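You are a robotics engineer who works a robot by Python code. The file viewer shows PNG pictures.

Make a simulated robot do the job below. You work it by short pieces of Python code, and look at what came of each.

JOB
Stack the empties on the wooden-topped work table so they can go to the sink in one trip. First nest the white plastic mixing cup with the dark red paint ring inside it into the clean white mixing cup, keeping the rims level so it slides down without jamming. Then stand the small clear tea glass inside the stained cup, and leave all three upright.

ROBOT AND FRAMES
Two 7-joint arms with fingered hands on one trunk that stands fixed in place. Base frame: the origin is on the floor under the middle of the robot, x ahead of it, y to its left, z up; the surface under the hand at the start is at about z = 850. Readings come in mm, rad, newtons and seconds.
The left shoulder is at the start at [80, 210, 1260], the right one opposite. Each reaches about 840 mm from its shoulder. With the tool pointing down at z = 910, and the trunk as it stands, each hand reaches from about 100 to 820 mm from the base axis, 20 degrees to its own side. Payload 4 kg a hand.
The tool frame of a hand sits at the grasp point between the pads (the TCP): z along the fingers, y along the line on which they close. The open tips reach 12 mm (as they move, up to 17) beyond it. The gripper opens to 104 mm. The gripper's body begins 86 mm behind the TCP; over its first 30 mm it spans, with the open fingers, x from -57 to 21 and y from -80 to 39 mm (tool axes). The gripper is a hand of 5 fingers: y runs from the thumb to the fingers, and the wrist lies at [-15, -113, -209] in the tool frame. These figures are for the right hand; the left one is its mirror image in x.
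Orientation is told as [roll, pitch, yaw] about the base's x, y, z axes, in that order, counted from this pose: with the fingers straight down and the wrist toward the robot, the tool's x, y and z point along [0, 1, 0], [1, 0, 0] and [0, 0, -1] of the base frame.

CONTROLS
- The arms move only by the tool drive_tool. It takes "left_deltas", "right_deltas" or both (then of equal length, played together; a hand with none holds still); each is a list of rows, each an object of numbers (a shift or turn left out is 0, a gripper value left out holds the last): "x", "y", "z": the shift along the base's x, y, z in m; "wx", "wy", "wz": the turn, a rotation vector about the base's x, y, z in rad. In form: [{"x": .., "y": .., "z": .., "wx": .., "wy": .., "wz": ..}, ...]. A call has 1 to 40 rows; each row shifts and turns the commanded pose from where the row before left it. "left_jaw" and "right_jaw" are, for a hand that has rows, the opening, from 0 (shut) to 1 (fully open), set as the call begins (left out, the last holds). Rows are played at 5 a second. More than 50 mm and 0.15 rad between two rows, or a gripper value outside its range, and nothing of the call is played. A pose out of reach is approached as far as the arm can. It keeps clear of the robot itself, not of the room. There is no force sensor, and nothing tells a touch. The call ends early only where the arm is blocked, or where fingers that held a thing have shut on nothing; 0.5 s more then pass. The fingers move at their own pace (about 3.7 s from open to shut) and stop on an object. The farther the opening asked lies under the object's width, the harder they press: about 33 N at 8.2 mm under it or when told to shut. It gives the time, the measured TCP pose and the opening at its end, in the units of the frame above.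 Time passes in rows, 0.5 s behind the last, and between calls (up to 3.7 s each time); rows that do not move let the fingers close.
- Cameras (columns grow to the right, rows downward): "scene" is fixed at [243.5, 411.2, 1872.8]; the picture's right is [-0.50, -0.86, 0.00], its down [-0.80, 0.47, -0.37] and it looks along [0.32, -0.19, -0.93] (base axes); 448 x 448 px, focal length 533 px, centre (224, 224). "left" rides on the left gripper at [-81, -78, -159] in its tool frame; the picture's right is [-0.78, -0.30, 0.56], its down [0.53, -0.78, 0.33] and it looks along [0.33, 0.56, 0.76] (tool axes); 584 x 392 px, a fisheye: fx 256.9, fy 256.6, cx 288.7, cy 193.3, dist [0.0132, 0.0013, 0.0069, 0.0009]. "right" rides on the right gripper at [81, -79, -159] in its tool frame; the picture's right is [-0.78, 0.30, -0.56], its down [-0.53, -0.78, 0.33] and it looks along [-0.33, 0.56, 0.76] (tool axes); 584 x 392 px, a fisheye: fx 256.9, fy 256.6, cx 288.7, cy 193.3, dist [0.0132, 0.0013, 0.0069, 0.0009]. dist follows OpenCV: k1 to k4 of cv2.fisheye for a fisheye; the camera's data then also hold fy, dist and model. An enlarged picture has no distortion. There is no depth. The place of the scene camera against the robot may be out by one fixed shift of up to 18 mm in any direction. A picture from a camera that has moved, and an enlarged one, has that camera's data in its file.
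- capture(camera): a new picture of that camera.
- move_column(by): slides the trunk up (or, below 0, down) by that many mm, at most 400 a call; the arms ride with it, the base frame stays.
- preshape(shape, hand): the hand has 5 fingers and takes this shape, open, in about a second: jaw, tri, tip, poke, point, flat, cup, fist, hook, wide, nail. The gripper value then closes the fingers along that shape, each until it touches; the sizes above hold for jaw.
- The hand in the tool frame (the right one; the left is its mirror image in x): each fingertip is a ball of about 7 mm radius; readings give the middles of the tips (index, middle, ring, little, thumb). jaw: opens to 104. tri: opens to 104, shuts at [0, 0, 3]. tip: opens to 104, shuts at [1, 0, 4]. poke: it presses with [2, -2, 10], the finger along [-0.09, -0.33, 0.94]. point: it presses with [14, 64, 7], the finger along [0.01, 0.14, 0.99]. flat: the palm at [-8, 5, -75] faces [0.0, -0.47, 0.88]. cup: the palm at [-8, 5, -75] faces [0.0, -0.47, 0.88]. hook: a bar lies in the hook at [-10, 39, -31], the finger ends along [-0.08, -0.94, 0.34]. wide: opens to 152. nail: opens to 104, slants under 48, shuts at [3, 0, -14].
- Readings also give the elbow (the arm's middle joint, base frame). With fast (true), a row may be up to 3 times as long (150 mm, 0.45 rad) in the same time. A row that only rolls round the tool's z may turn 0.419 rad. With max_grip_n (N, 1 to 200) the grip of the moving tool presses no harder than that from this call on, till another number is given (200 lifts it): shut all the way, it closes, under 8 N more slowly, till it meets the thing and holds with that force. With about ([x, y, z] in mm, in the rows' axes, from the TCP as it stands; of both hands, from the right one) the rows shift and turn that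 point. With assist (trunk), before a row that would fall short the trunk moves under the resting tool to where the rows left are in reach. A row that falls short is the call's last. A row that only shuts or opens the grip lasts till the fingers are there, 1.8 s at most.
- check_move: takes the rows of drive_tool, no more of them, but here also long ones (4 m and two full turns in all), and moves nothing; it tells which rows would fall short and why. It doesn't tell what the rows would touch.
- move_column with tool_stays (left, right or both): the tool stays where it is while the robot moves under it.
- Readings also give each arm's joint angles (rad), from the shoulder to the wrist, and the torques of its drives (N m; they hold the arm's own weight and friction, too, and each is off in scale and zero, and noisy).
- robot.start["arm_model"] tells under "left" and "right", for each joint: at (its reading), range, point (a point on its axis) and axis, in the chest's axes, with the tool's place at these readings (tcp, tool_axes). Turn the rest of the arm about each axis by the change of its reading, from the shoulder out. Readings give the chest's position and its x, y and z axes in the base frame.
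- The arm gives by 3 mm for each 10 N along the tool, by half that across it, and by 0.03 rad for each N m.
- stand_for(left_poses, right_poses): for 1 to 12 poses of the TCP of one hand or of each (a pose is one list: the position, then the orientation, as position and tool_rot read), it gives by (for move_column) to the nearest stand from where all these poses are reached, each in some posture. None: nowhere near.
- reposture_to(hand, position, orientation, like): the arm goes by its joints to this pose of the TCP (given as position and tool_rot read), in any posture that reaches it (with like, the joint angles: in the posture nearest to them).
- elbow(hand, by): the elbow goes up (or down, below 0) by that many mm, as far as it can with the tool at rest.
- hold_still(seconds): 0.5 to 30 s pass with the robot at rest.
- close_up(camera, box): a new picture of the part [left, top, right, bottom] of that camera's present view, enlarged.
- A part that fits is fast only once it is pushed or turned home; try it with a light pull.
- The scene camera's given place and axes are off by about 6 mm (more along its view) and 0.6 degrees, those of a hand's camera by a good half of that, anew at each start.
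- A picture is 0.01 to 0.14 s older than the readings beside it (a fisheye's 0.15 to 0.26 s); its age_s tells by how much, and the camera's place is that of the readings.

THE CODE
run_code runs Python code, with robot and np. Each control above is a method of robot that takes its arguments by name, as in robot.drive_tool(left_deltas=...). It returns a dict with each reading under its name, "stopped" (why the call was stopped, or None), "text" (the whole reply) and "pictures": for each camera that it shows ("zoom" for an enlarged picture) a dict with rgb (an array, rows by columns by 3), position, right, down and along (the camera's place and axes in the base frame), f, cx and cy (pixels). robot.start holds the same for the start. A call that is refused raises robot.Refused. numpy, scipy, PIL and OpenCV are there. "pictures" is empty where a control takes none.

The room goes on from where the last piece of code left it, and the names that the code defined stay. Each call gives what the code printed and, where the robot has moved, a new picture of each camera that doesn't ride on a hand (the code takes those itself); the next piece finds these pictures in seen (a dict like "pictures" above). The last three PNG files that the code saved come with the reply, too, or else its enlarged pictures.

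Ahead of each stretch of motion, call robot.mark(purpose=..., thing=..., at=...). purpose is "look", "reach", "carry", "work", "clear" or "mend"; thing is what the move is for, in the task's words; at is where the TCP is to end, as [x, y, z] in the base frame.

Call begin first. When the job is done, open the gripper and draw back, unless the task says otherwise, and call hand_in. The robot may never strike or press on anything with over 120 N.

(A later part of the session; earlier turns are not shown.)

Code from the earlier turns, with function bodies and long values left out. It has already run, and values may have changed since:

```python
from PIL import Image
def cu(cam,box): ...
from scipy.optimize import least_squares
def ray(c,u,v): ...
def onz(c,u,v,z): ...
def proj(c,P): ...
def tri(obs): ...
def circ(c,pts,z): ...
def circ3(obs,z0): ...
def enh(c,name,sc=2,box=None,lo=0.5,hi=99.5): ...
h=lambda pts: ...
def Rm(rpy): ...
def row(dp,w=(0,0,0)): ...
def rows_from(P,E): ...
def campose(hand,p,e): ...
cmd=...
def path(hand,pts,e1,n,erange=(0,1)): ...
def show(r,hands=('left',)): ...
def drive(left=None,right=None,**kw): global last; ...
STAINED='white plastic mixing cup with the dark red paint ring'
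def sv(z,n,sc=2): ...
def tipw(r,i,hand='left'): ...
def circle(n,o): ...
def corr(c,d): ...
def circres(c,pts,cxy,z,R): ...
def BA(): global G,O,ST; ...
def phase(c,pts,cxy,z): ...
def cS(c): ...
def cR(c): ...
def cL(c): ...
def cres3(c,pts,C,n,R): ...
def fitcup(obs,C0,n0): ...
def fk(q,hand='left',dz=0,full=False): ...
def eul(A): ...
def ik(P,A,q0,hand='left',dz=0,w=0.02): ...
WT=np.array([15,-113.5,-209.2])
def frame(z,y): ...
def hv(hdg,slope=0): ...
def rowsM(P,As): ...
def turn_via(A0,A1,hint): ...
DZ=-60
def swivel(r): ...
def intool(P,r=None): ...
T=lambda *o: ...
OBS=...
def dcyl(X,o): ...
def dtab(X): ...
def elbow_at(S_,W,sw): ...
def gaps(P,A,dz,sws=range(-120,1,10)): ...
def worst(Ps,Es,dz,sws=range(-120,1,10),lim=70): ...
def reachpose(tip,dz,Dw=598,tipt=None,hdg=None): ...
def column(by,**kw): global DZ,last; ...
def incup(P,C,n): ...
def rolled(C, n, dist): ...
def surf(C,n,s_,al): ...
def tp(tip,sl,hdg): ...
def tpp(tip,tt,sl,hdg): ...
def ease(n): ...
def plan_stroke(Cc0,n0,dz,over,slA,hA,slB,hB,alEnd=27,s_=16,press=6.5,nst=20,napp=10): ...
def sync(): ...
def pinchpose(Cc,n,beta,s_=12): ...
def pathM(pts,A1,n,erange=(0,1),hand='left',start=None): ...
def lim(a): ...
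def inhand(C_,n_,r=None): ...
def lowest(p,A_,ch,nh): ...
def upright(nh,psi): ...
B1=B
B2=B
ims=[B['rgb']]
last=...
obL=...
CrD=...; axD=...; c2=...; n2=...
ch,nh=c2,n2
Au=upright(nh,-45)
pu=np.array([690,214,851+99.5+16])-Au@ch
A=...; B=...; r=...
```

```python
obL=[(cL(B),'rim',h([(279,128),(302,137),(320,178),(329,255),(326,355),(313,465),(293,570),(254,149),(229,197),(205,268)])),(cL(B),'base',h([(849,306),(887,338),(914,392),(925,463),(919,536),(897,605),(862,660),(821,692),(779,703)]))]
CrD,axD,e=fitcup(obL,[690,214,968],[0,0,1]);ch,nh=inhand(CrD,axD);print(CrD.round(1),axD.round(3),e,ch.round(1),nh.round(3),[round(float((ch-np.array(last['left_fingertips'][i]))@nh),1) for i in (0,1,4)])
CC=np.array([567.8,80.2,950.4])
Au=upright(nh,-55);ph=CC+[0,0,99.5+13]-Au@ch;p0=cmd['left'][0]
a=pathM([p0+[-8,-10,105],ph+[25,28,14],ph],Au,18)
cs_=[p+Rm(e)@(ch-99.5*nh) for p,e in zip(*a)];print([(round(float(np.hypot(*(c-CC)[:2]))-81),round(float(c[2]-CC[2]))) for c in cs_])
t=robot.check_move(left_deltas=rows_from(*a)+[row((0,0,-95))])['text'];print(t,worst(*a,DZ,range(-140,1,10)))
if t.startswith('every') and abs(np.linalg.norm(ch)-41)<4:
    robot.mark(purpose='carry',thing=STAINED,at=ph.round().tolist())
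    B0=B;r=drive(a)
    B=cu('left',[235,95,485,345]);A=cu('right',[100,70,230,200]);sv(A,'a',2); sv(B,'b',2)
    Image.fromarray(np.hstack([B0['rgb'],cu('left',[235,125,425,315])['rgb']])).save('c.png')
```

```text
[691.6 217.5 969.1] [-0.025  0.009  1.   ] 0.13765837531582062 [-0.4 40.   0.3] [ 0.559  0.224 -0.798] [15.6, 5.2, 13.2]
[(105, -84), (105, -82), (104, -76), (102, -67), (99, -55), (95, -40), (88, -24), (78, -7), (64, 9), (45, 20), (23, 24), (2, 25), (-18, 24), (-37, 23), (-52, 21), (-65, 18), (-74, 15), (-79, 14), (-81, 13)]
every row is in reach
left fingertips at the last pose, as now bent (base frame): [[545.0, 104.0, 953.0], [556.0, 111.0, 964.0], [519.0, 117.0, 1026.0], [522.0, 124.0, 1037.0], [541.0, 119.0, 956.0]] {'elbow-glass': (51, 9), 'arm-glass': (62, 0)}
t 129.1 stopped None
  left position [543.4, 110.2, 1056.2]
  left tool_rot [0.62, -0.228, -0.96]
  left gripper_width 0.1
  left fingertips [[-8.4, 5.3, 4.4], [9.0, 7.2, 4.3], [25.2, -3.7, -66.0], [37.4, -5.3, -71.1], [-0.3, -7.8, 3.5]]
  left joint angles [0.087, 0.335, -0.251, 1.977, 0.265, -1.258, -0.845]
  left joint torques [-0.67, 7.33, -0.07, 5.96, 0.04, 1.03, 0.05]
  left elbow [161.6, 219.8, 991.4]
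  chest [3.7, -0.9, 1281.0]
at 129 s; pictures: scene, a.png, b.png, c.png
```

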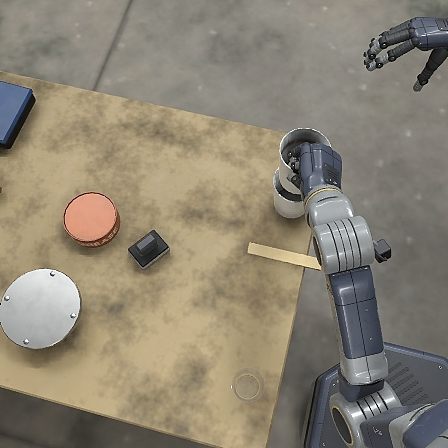

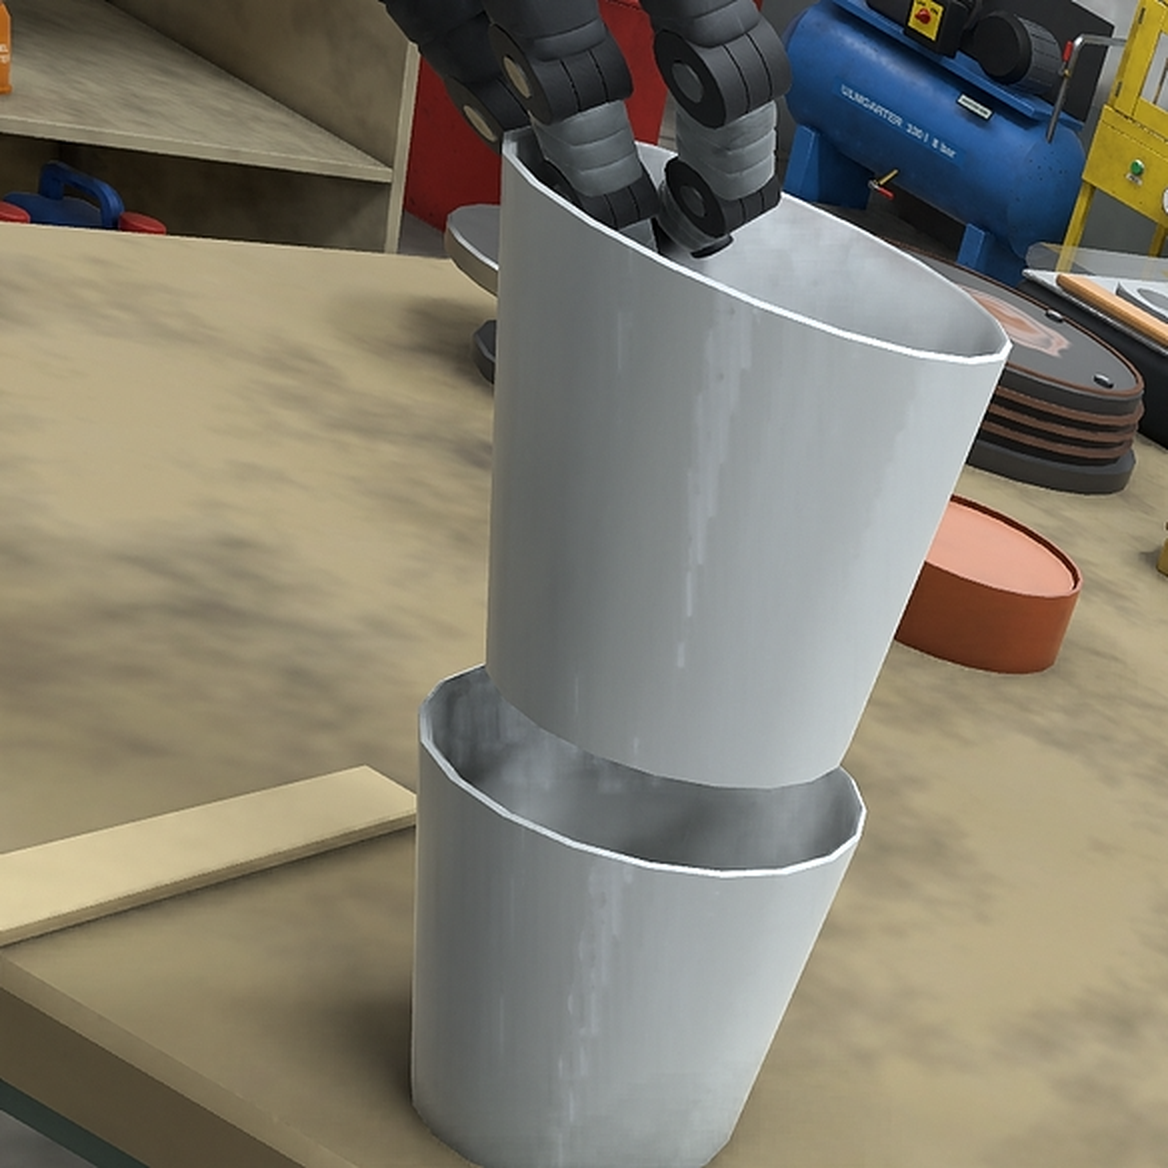

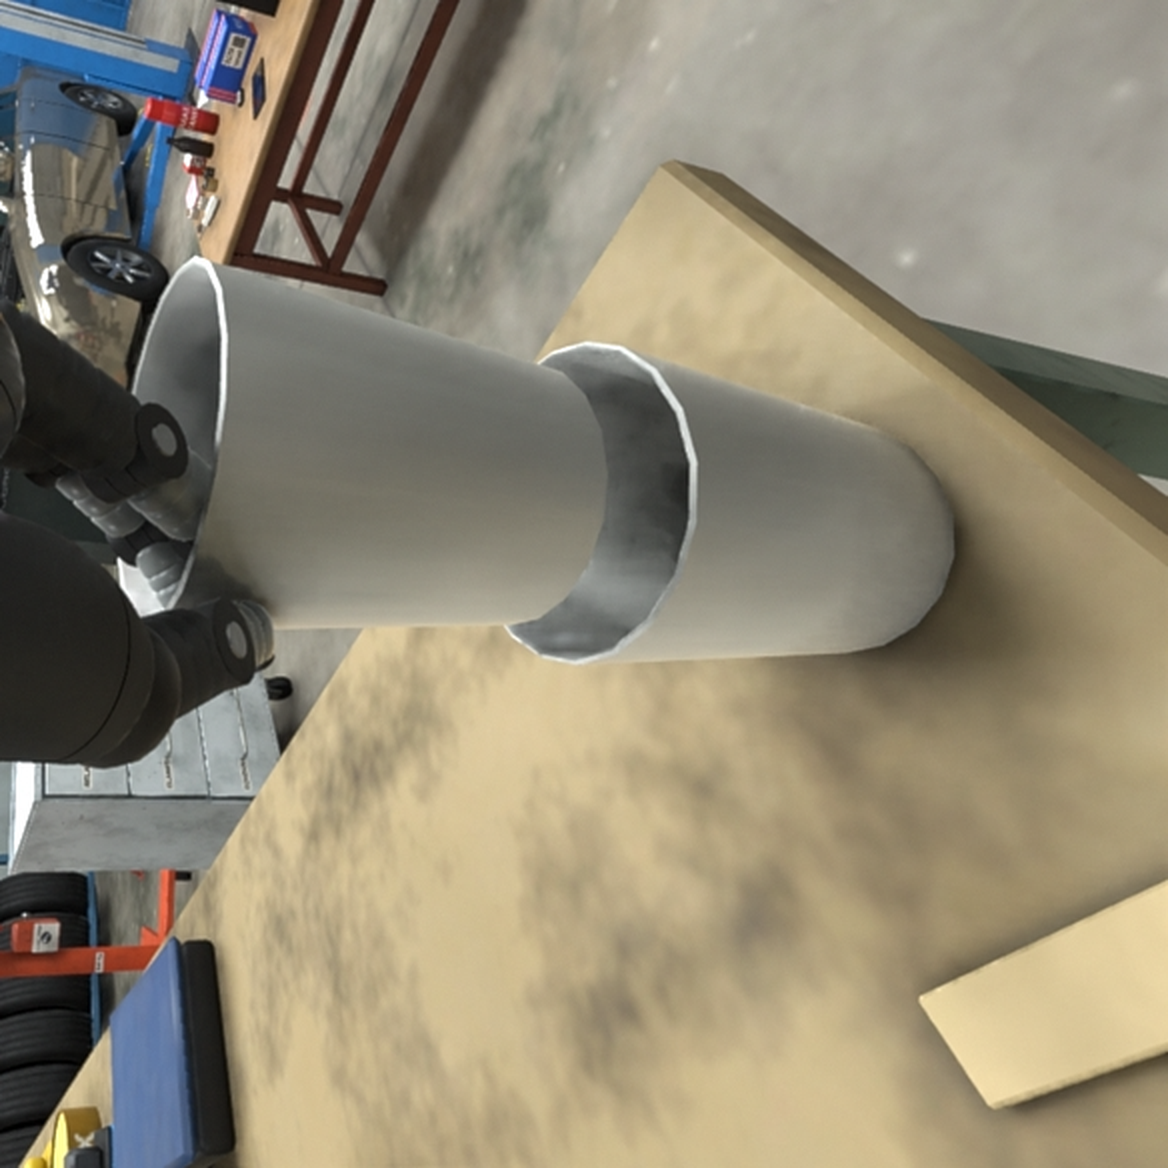

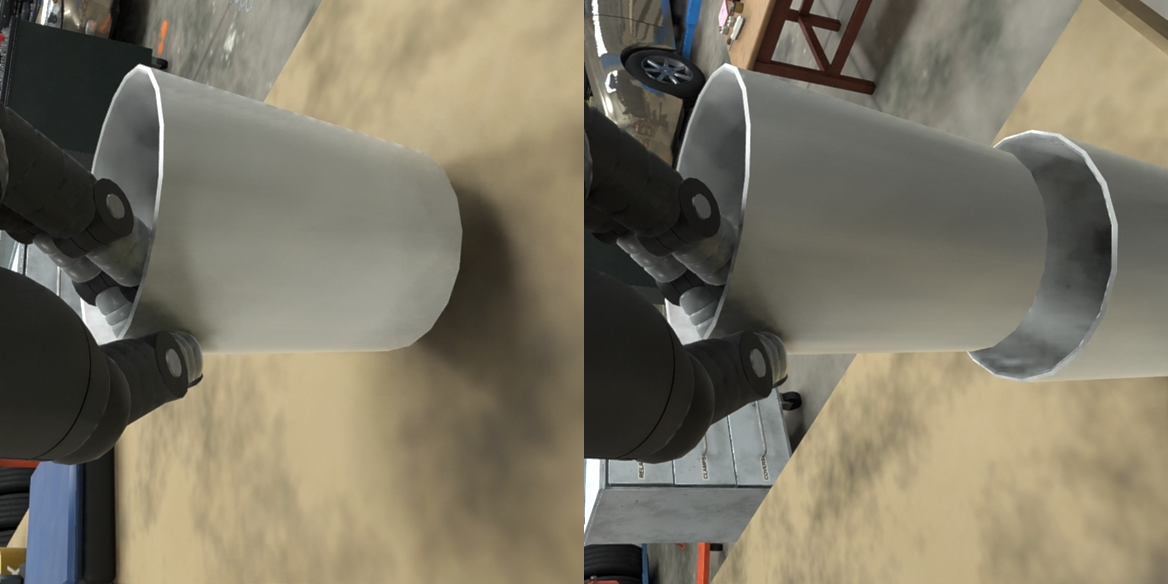

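```python
oU=[(cL(B),'rim',h([(197,257),(212,263),(224,290),(229,342),(227,405),(219,477),(205,545),(181,270),(164,303),(148,350)])),(cL(B),'base',h([(560,372),(585,394),(602,428),(609,474),(605,520),(591,565),(568,601),(541,620)])),
(cR(A),'rim',h([(504,134),(505,156),(538,191),(606,236),(700,283),(802,323),(895,352),(964,364),(1004,360),(1013,345),(998,320),(963,292),(910,260),(848,224)])),(cR(A),'base',h([(486,670),(500,696),(541,727),(602,757),(672,778),(742,788),(797,786),(833,773)]))]
oC=[(cL(B),'rim',h([(551,353),(585,342),(622,346),(657,370),(684,409),(698,462),(696,522),(679,578),(651,622),(616,652),(578,663),(543,657),(513,636)])),(cL(B),'base',h([(912,448),(938,478),(953,515),(954,556),(942,595),(917,626),(886,646)])),
(cR(A),'rim',h([(478,667),(441,683),(420,708),(420,740),(446,778),(496,815),(565,847),(644,869),(722,877),(790,873),(838,857),(862,833),(865,803),(849,773)])),(cR(A),'base',h([(412,1100),(430,1133),(467,1161),(708,1165),(731,1141)]))]
for sel in (slice(0,2),slice(2,4),slice(0,4)):
    U,nU,e1=fitcup(oU[sel],CC+[0,0,113],[0,0,1]);Cq,nC,e2=fitcup(oC[sel],CC,[0,0,1]);print(U.round(1),nU.round(3),Cq.round(1),nC.round(3),'base-rim',(U-99.5*nU-Cq).round(1),'rim-rim',(U-Cq).round(1),round(e1,2),round(e2,2))
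```

```text
[ 567.    79.  1066.5] [-0.008 -0.009  1.   ] [567.1  79.3 950. ] [ 0.002 -0.007  1.   ] base-rim [ 0.7  0.6 17. ] rim-rim [-1.000e-01 -3.000e-01  1.165e+02] 0.2 0.1
[ 566.2   78.4 1067.3] [-0.01  -0.011  1.   ] [566.   79.2 950.7] [-0.005 -0.002  1.   ] base-rim [ 1.2  0.3 17.1] rim-rim [  0.2  -0.8 116.6] 0.17 0.14
[ 566.3   79.2 1066.9] [-0.011 -0.01   1.   ] [566.3  79.4 950.7] [-0.002 -0.005  1.   ] base-rim [ 1.1  0.8 16.7] rim-rim [  0.   -0.2 116.2] 0.22 0.21
at 129 s; pictures: none, as the robot has not moved
```

```python
tgt=cmd['left'][0]+[-0.3,0,-94]
robot.mark(purpose='carry',thing=STAINED,at=tgt.round().tolist())
r=drive(path('left',[tgt],None,12))
B=cu('left',[235,125,425,315]);A=cu('right',[112,110,212,210]);sv(A,'a',2); sv(B,'b',2)
```

```text
t 132.0 stopped None
  left position [544.3, 112.1, 969.2]
  left tool_rot [0.621, -0.234, -0.964]
  left gripper_width 0.1
  left fingertips [[-8.6, 2.3, 4.2], [8.0, 8.5, 5.2], [25.2, -3.7, -66.0], [37.4, -5.3, -71.1], [5.8, -7.1, 2.6]]
  left joint angles [0.108, 0.136, -0.255, 1.841, 0.298, -0.942, -0.984]
  left joint torques [-0.04, 1.23, -1.02, 1.79, -0.32, -0.79, 0.02]
  left elbow [100.0, 219.1, 978.1]
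  chest [3.2, 0.2, 1280.5]
at 132 s; pictures: scene, a.png, b.png
```

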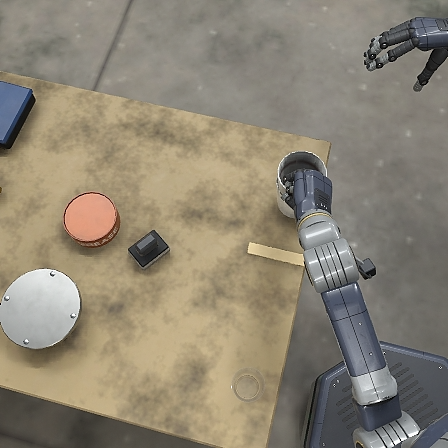

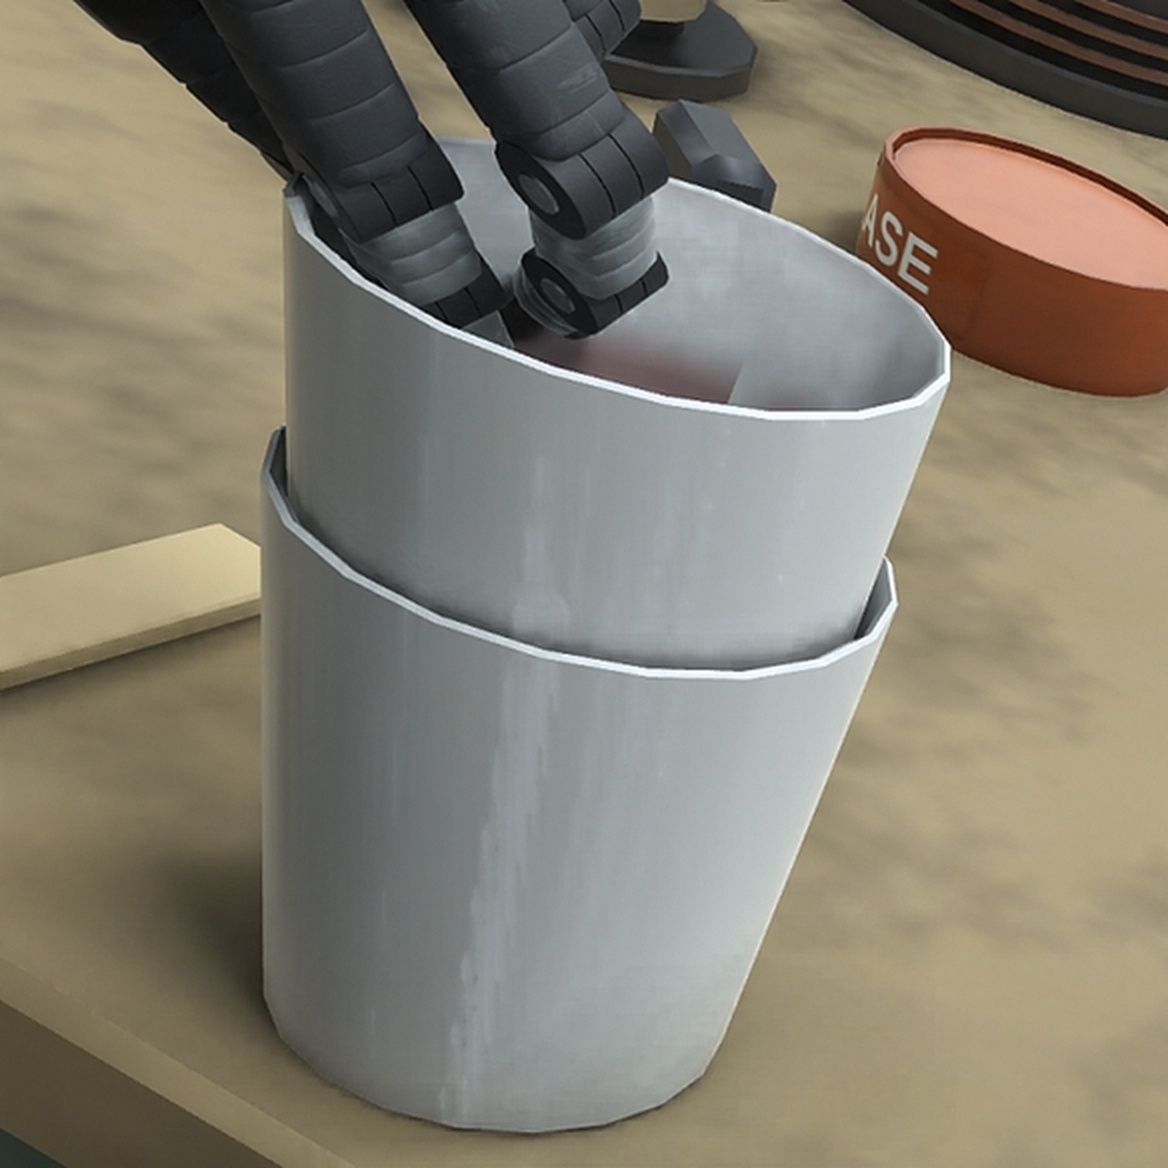

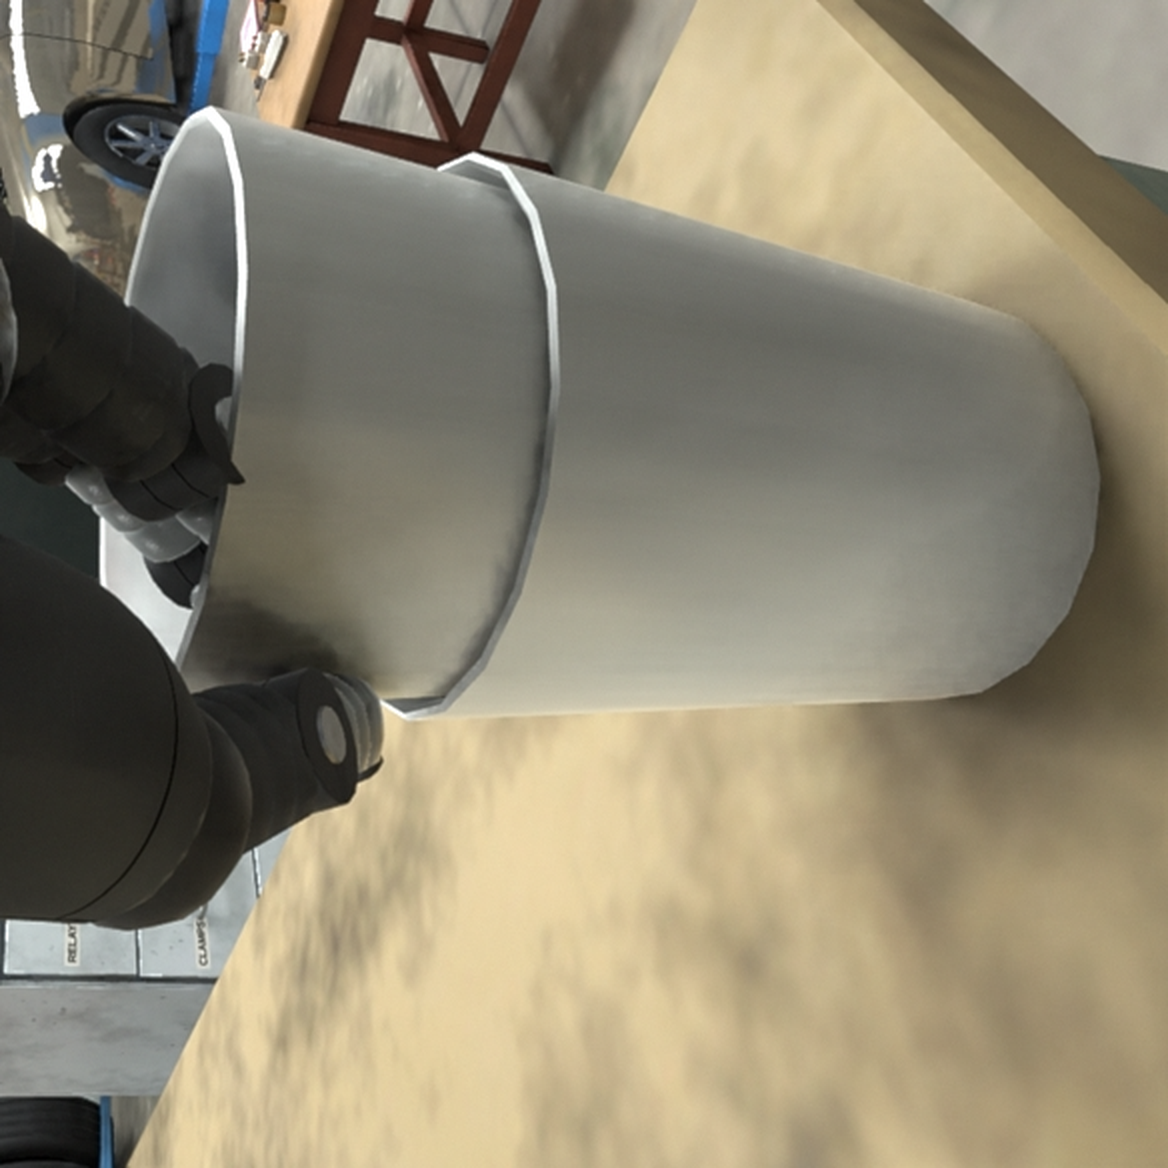

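```python
oU=[(cL(B),'rim',h([(212,107),(231,125),(243,180),(248,266),(244,376),(231,490),(207,595),(188,119),(165,161),(143,234)])),
(cR(A),'rim',h([(284,192),(299,236),(351,287),(436,337),(545,379),(664,408),(773,421),(861,419),(920,404),(949,376),(950,343),(928,306),(883,270),(823,233),(750,203)]))]
oC=[(cL(B),'rim',h([(473,152),(508,164),(539,211),(557,288),(560,388),(548,495),(522,594),(487,671),(447,713),(409,721)])),(cL(B),'base',h([(1022,321),(1060,356),(1088,410),(1100,478),(1094,549),(1069,615),(1028,665),(982,692)])),
(cR(A),'rim',h([(273,432),(261,473),(284,526),(344,581),(433,629),(541,662),(648,679),(746,680),(821,668),(872,642),(897,603),(891,563)])),(cR(A),'base',h([(264,998),(281,1041),(320,1080),(380,1110),(453,1127),(532,1132),(606,1124),(664,1104),(705,1072)]))]
def fitc2(oU,oC):
    def f(p):
        nu=np.r_[p[3:5],1];nu/=np.linalg.norm(nu);nc=np.r_[p[8:10],1];nc/=np.linalg.norm(nc)
        return np.concatenate([cres3(c,pts,p[:3],nu,p[10]) for c,k,pts in oU]+[cres3(c,pts,p[5:8]-(0 if k=='rim' else 99.5)*nc,nc,p[11] if k=='rim' else p[12]) for c,k,pts in oC])
    o=least_squares(f,np.r_[CC+[0,0,40],0,0,CC,0,0,44.9,44.9,36.1],x_scale=[1,1,1,.01,.01]*2+[1,1,1]);print('upper',o.x[:5].round(3),'lower',o.x[5:10].round(3),o.x[10:].round(1),'diff',(o.x[:5]-o.x[5:10]).round(3),round(o.fun.std(),2));return o.x
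x_=fitc2(oU,oC)
```

```text
upper [ 5.61694e+02  8.00990e+01  9.92865e+02 -4.30000e-02  1.50000e-02] lower [ 5.62964e+02  7.67370e+01  9.50002e+02 -1.60000e-02  1.90000e-02] [45.1 44.9 36. ] diff [-1.2700e+00  3.3620e+00  4.2862e+01 -2.7000e-02 -4.0000e-03] 0.31
at 132 s; pictures: none, as the robot has not moved
```

```python
p0,e0=cmd['left']
robot.mark(purpose='clear',thing=STAINED,at=(p0+[0,0,62]).round().tolist())
r=drive(([p0,p0+[0.5,0.5,3],p0+[1.5,1,7.5],p0+[2,1,9]],[e0]*4))
p0=cmd['left'][0]
P=[p0,p0,p0,p0+[0,0,0.5]]+[p0+np.array([-2,0,53])*k for k in ease(6)]
r=drive((P,[e0]*len(P)),left_jaw=0.21)
B=cu('left',[275,110,465,300]);A=cu('right',[112,110,212,210]);C=cu('scene',[260,135,340,215]);sv(A,'a',2); sv(B,'b',2); sv(C,'c',2)
```

```text
t 133.0 stopped None
  left position [547.5, 113.2, 970.4]
  left tool_rot [0.614, -0.225, -0.963]
  left gripper_width 0.1
  left fingertips [[-8.6, 4.4, 4.0], [8.0, 8.5, 5.2], [25.2, -3.7, -66.0], [37.4, -5.3, -71.1], [4.3, -6.4, 2.4]]
  left joint angles [0.108, 0.152, -0.253, 1.841, 0.297, -0.967, -0.977]
  left joint torques [-0.34, 6.08, -0.25, 7.08, 0.09, 1.2, 0.01]
  left elbow [106.5, 215.3, 981.2]
  chest [3.8, 0.4, 1281.5]
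t 136.6 stopped None
  left position [545.2, 111.8, 1023.7]
  left tool_rot [0.615, -0.226, -0.963]
  left gripper_width 20.4
  left fingertips [[-9.1, 18.1, 4.0], [8.2, 18.0, 4.0], [24.5, -6.8, -55.7], [35.9, -7.9, -62.2], [1.2, -19.1, 2.4]]
  left joint angles [0.098, 0.255, -0.251, 1.936, 0.278, -1.148, -0.899]
  left joint torques [-0.69, 5.99, -0.24, 5.65, 0.11, 1.03, 0.06]
  left elbow [138.0, 219.8, 987.0]
  chest [3.7, 0.3, 1281.6]
at 137 s; pictures: scene, a.png, b.png, c.png
```

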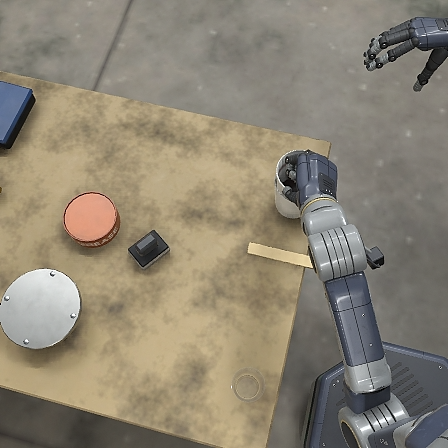

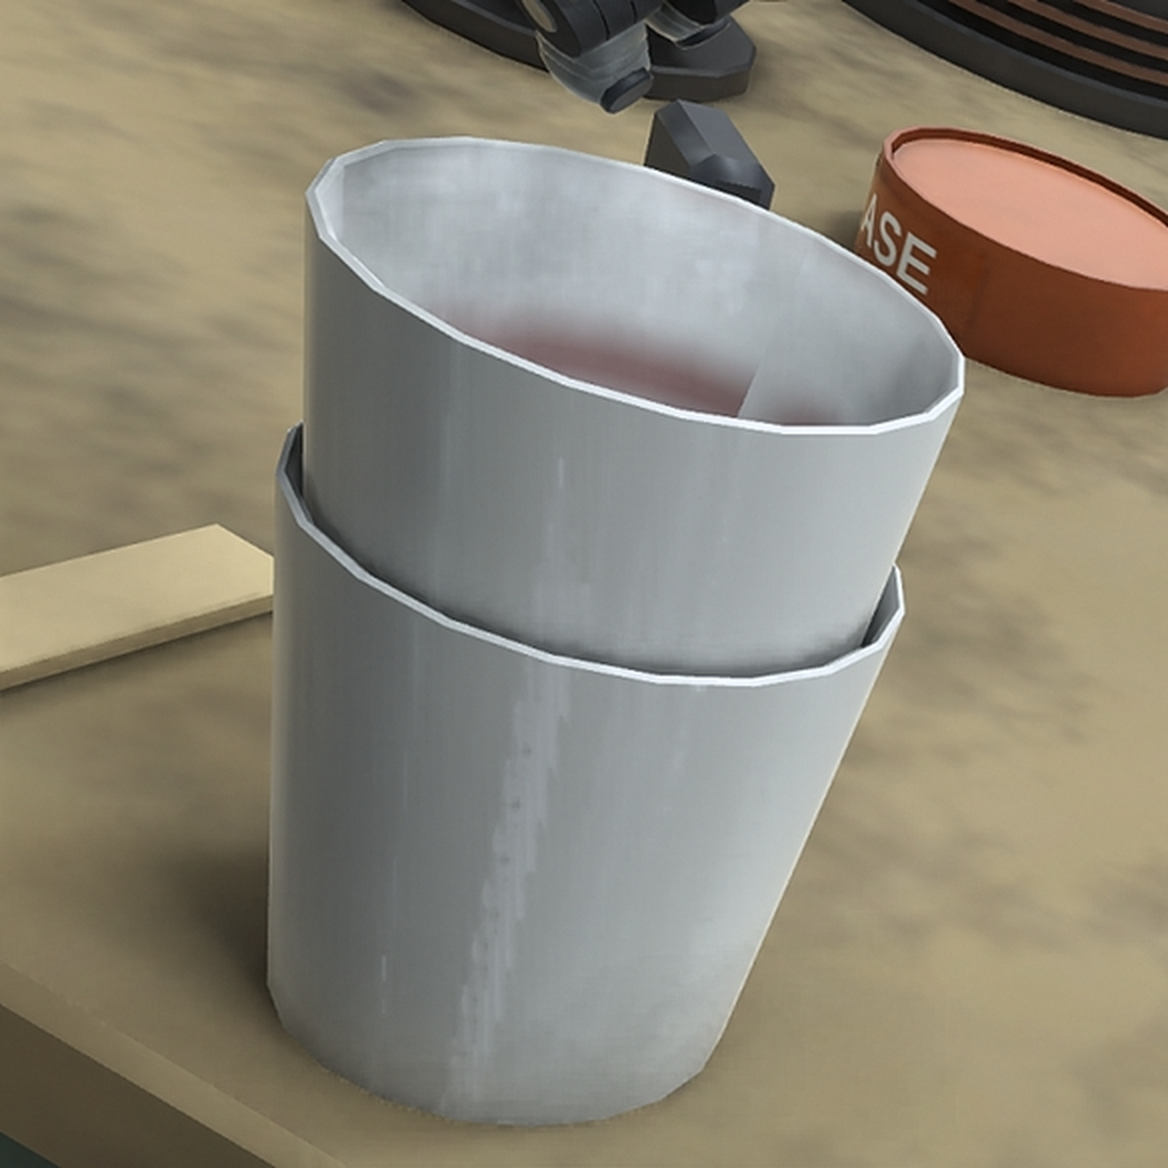

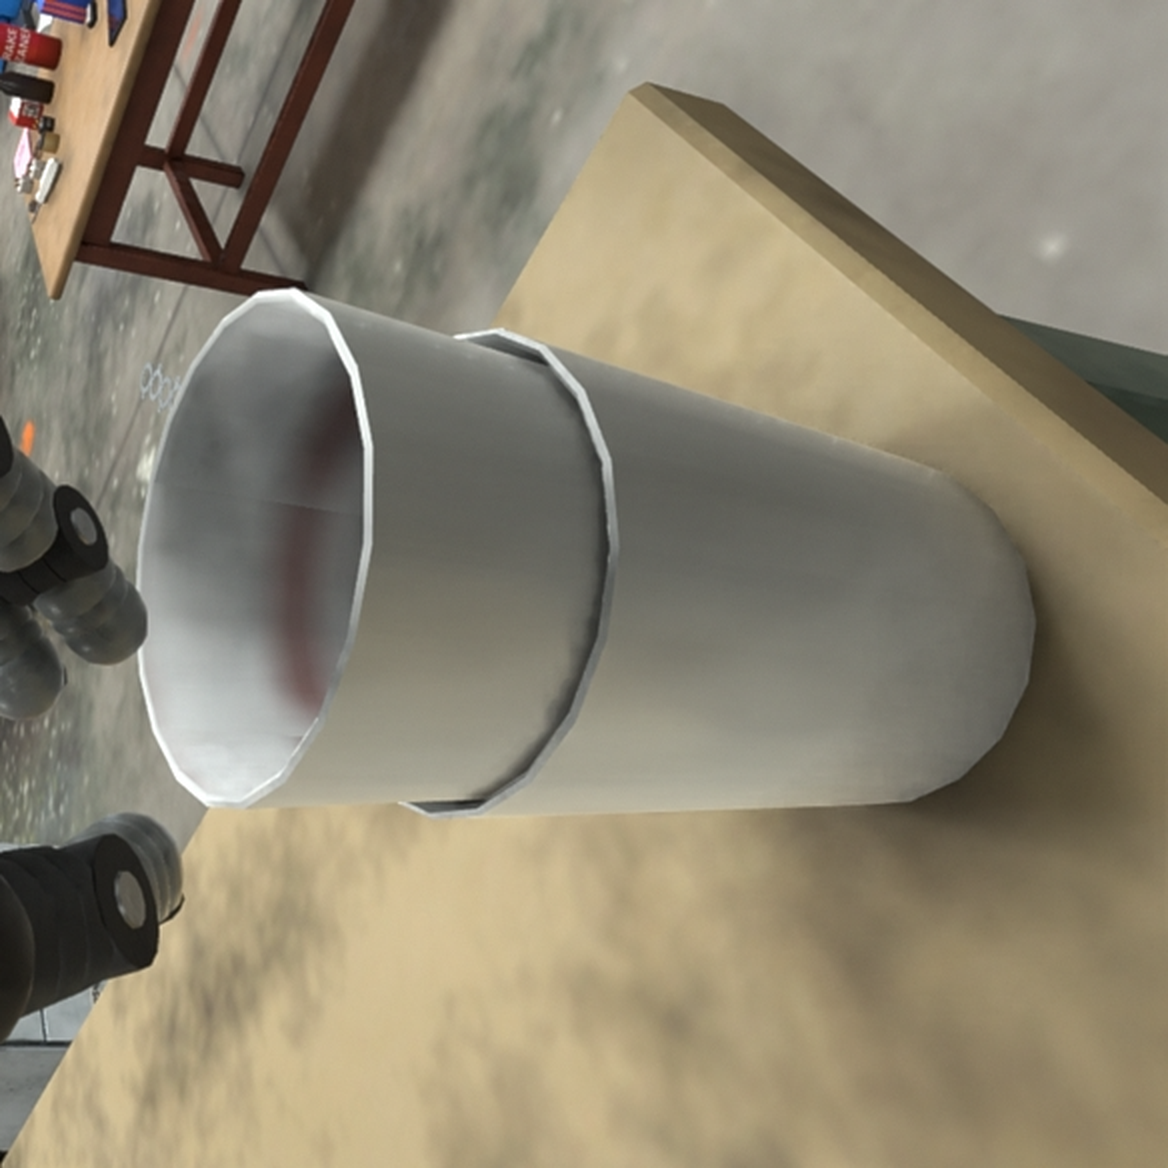

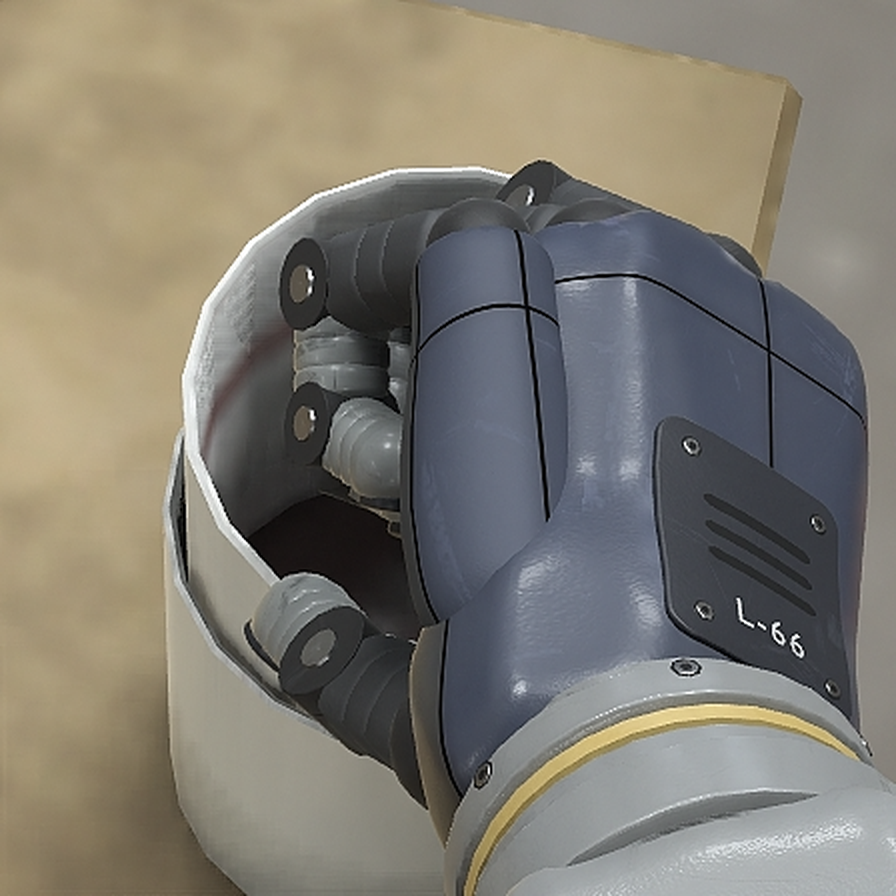

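```python
oU=[(cL(B),'rim',h([(293,287),(328,309),(357,362),(374,445),(372,547),(354,650),(324,734),(286,785),(244,808),(208,806),(176,779),(152,729),(159,482),(176,405),(202,355),(229,316),(260,293)])),
(cR(A),'rim',h([(305,193),(319,238),(372,291),(456,343),(566,386),(683,418),(790,434),(878,435),(936,421),(964,391),(963,357),(941,317),(897,277),(835,237),(757,203),(664,171),(565,149),(468,137),(386,140),(332,160)]))]
oC=[(cL(B),'rim',h([(501,328),(545,344),(585,391),(612,463),(619,552),(606,644),(577,723),(535,781),(487,812),(439,818)])),(cL(B),'base',h([(977,496),(1007,530),(1028,577),(1036,629),(1028,683),(1004,734),(966,774),(918,800)])),
(cR(A),'rim',h([(288,431),(275,472),(297,525),(356,581),(444,630),(550,665),(657,684),(753,687),(829,677),(879,652),(905,613),(899,571)])),(cR(A),'base',h([(267,984),(283,1028),(322,1068),(381,1099),(453,1119),(531,1125),(604,1118),(663,1099),(704,1067)]))]
x_=fitc2(oU,oC);STK=x_[:3].copy()
OBS['clean']=(STK[0],STK[1],45,994)
GL=np.array([297.5,351.8,935.2])
def glasspose(psi,pit=15,dep=7,roll=0):
    e=np.array([np.radians(roll),-np.radians(pit),np.radians(psi)]);A_=Rm(e)
    return GL-[0,0,dep]-(27.7-0.21*dep)*hv(psi)-A_@np.array([0,-1.2,3.5]),e
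for up in (0,80,160):
  for psi in (20,0,-20,-45):
    pg,eg=glasspose(psi);pg=pg-[0,0,up];p0,e0=cmd['left']
    t=robot.check_move(left_deltas=rows_from([p0,pg+[30,-25,70],pg+[0,0,35],pg,pg+[0,0,170],np.array([550,80,1100-up]),np.array([550,80,985-up])],[e0,eg,eg,eg,eg,(0,-.1,-.15),(0,-.1,-.15)]))['text']
    print(up,psi,round(float(np.linalg.norm(pg+Rm(eg)@WT-[80,210,1281]))),t.split('\n')[0][:170])
```

```text
upper [ 5.64219e+02  7.83940e+01  9.93811e+02 -8.00000e-03 -1.00000e-03] lower [ 5.65216e+02  7.69280e+01  9.50765e+02  1.00000e-03 -3.00000e-03] [44.7 44.6 35.4] diff [-9.9700e-01  1.4670e+00  4.3046e+01 -9.0000e-03  2.0000e-03] 0.47
0 20 201 left hand would fall short: row 1, 2, 3, 4, 5 (row 1: the arm would meet the robot's body; short by 43.0 mm and 0.175 rad; another posture of the arm reaches the last pos
0 0 238 left hand would fall short: row 5, 6 (row 5: the arm would meet the robot's body; short by 362.0 mm and 0.209 rad; another posture of the arm reaches the last pose; with 
0 -20 286 left hand would fall short: row 5, 6 (row 5: joint 1, 2 at its end (1 is at the shoulder); short by 172.0 mm and 0.122 rad; another posture of the arm reaches the last po
0 -45 349 left hand would fall short: row 2, 3, 4 (row 2: joint 1, 6 at its end (1 is at the shoulder); short by 34.0 mm and 0.0 rad; another posture of the arm reaches the last po
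80 20 274 left hand would fall short: row 4, 5, 6 (row 4: the arm would meet the robot's body; short by 27.0 mm and 0.0 rad; another posture of the arm reaches the last pose; with 
80 0 302 every row is in reach
80 -20 341 every row is in reach
80 -45 396 left hand would fall short: row 5, 6 (row 5: joint 1 at its end (1 is at the shoulder); short by 136.0 mm and 0.227 rad; another posture of the arm reaches the last pose;
160 20 350 every row is in reach
160 0 372 every row is in reach
160 -20 405 every row is in reach
160 -45 452 every row is in reach
at 137 s; pictures: scene
```

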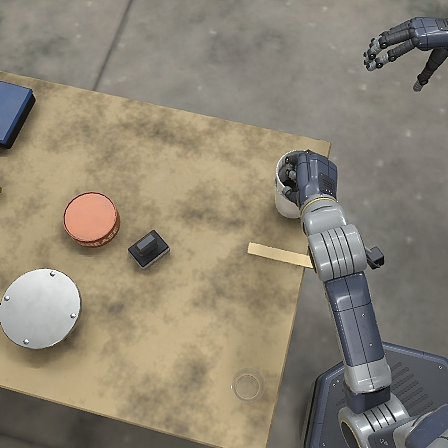

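```python
GLASS='small clear tea glass'
pg,eg=glasspose(-12);ppre=pg+[0,0,28]
robot.mark(purpose='reach',thing=GLASS,at=ppre.round().tolist())
column(150);sync()
a=pathM([ppre+[35,-30,110],ppre],Rm(eg),18,(0,0.9))
t=robot.check_move(left_deltas=rows_from(*a)+[row((0,0,-30)),row((0,0,170)),row((280,-275,0)),row((0,0,-115))])['text'];print(t,lim(a),worst(*a,DZ,range(-140,1,10)))
if t.startswith('every'):
    r=drive(a);print(swivel(r))
    R9=robot.capture(camera='right')['pictures']['right'];u,v=proj(cR(R9),GL)[0];print(u,v)
    B=cu('left',[270,175,410,315]);A=cu('right',[int(max(0,u-30)),int(v-22),int(max(0,u-30))+60,int(v+38)]);C=cu('scene',[206,346,296,436]);sv(A,'a',2); sv(B,'b',2); sv(C,'c',2)
```

```text
t 139.0 stopped None
  left position [544.2, 112.2, 1172.1]
  left tool_rot [0.614, -0.225, -0.963]
  left gripper_width 20.4
  left fingertips [[-9.1, 18.1, 4.0], [8.2, 18.0, 4.0], [24.5, -6.8, -55.7], [35.9, -7.9, -62.2], [1.2, -19.1, 2.4]]
  left joint angles [0.105, 0.253, -0.258, 1.937, 0.279, -1.148, -0.899]
  left joint torques [-0.51, 7.28, -0.43, 6.33, 0.07, 0.95, 0.03]
  left elbow [134.9, 220.1, 1131.8]
  chest [4.7, -0.3, 1431.0]
every row is in reach
left fingertips at the last pose, as now bent (base frame): [[568.0, 70.0, 987.0], [572.0, 87.0, 987.0], [536.0, 112.0, 1039.0], [536.0, 123.0, 1044.0], [535.0, 88.0, 979.0]] (np.float64(37.6), np.float64(0.104)) {}
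t 143.1 stopped None
  left position [271.4, 358.3, 962.4]
  left tool_rot [0.0, -0.26, -0.215]
  left gripper_width 20.4
  left fingertips [[-9.1, 18.1, 4.0], [8.2, 18.0, 4.0], [24.5, -6.8, -55.7], [35.9, -7.9, -62.2], [1.2, -19.1, 2.4]]
  left joint angles [0.614, -0.346, 0.548, 1.737, 1.1, -1.333, -1.553]
  left joint torques [-0.23, 0.3, 0.03, 6.02, 1.04, 0.08, -0.06]
  left elbow [-11.7, 133.8, 1151.9]
  chest [3.4, 0.2, 1429.7]
(356, 244, -72)
44.38804303504608 138.17650133273617
at 143 s; pictures: scene, a.png, b.png, c.png
```

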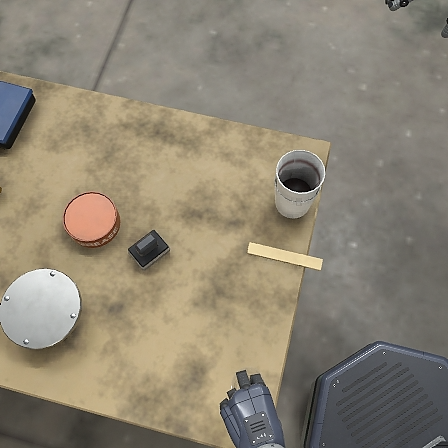

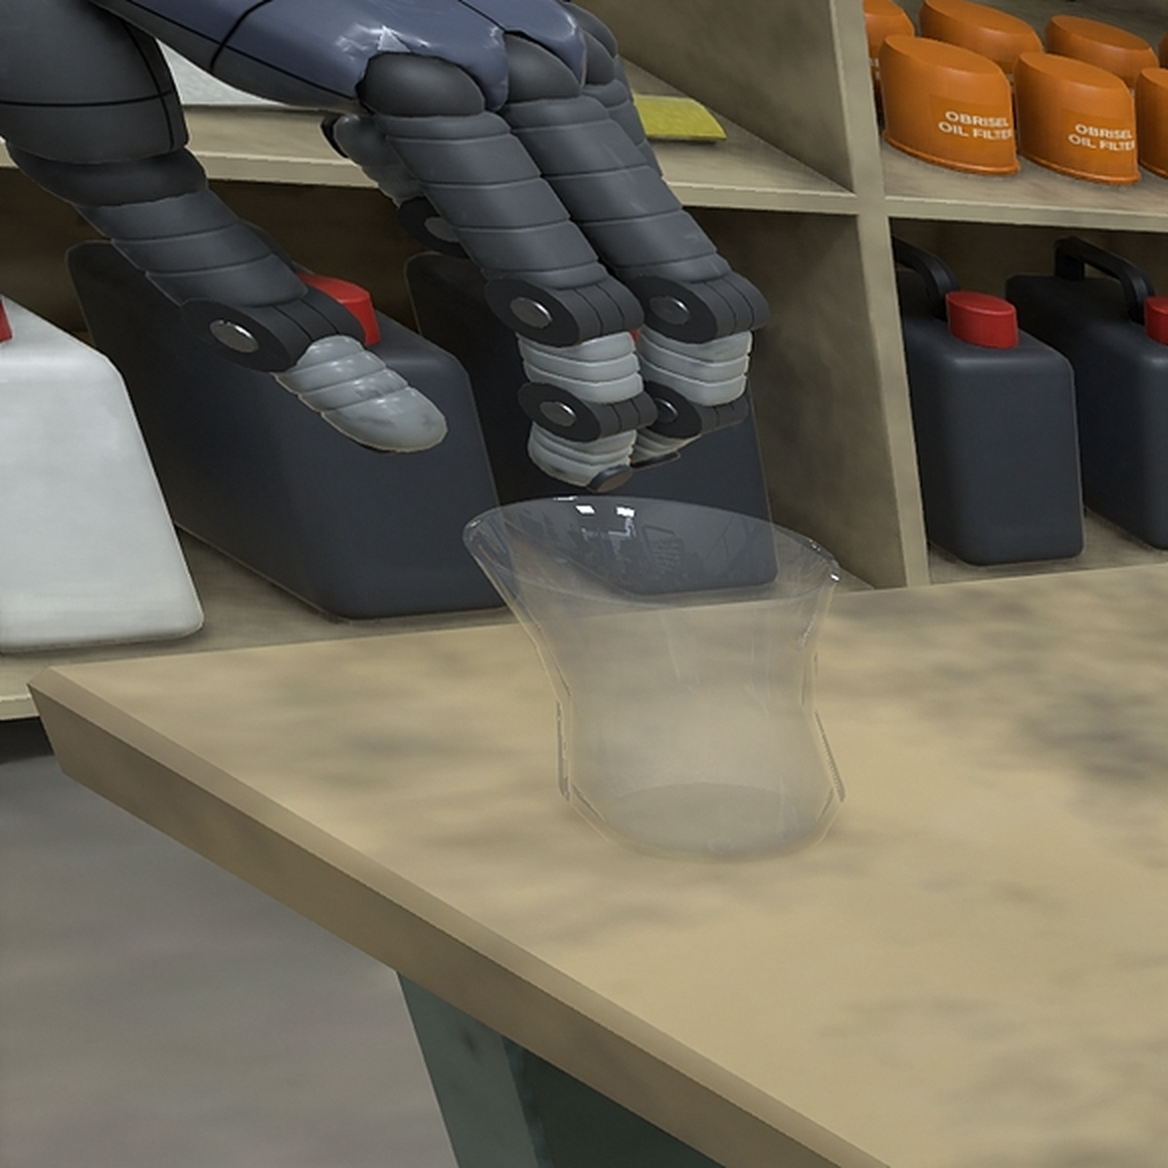

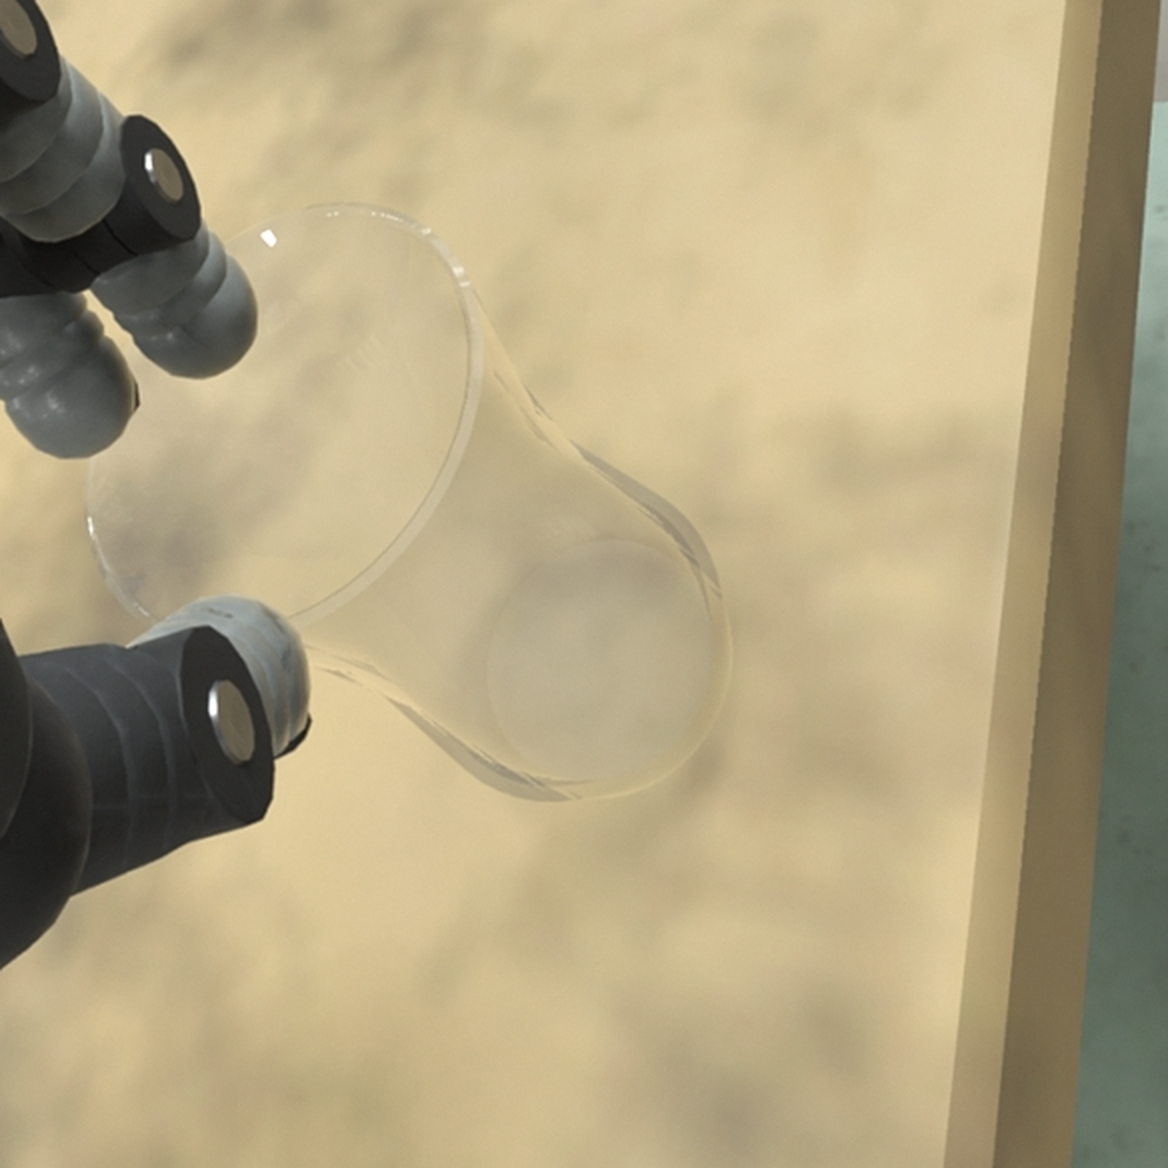

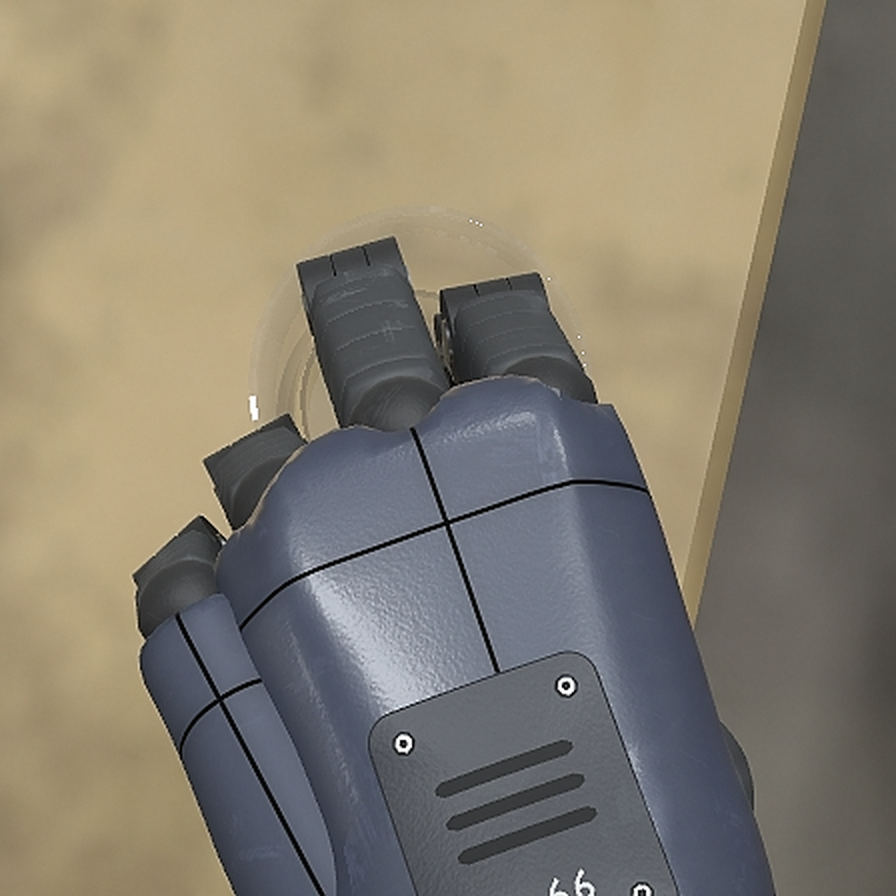

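```python
l=robot.capture(camera='left')['pictures']['left']; sv(l,'l')
s=robot.capture(camera='scene')['pictures']['scene']; sv(s,'s')
sv(B,'B',2)
print({k:v for k,v in B.items() if k!='rgb'},B['rgb'].shape)
pts=[(88,500),(100,570),(140,618),(300,627),(370,585),(430,520),(470,440),(484,350),(470,280),(430,228),(350,203),(280,217)]
print(circ(cL(B),h(pts),935.2))
for z in (933,935,937): print(z,circ(cL(B),h(pts),z))
print(GL,glasspose(-12))
```

```text
{'position': array([ 141.1,  303.6, 1094.6]), 'right': array([-0.3034, -0.7283, -0.6144]), 'down': array([-0.5368,  0.6634, -0.5213]), 'along': array([ 0.7873,  0.1717, -0.5923]), 'f': 923.3, 'cx': 73.0, 'cy': 71.2, 'age_s': 0.207} (584, 584, 3)
(array([295.8, 352.2,  28.5]), 0.14)
933 (array([297.9, 352.9,  28.9]), 0.15)
935 (array([296. , 352.3,  28.5]), 0.14)
937 (array([294.1, 351.7,  28.1]), 0.14)
[297.5 351.8 935.2] (array([272.09089877, 357.20087119, 931.89132325]), array([ 0.        , -0.26179939, -0.20943951]))
at 143 s; pictures: l.png, s.png, B.png
```

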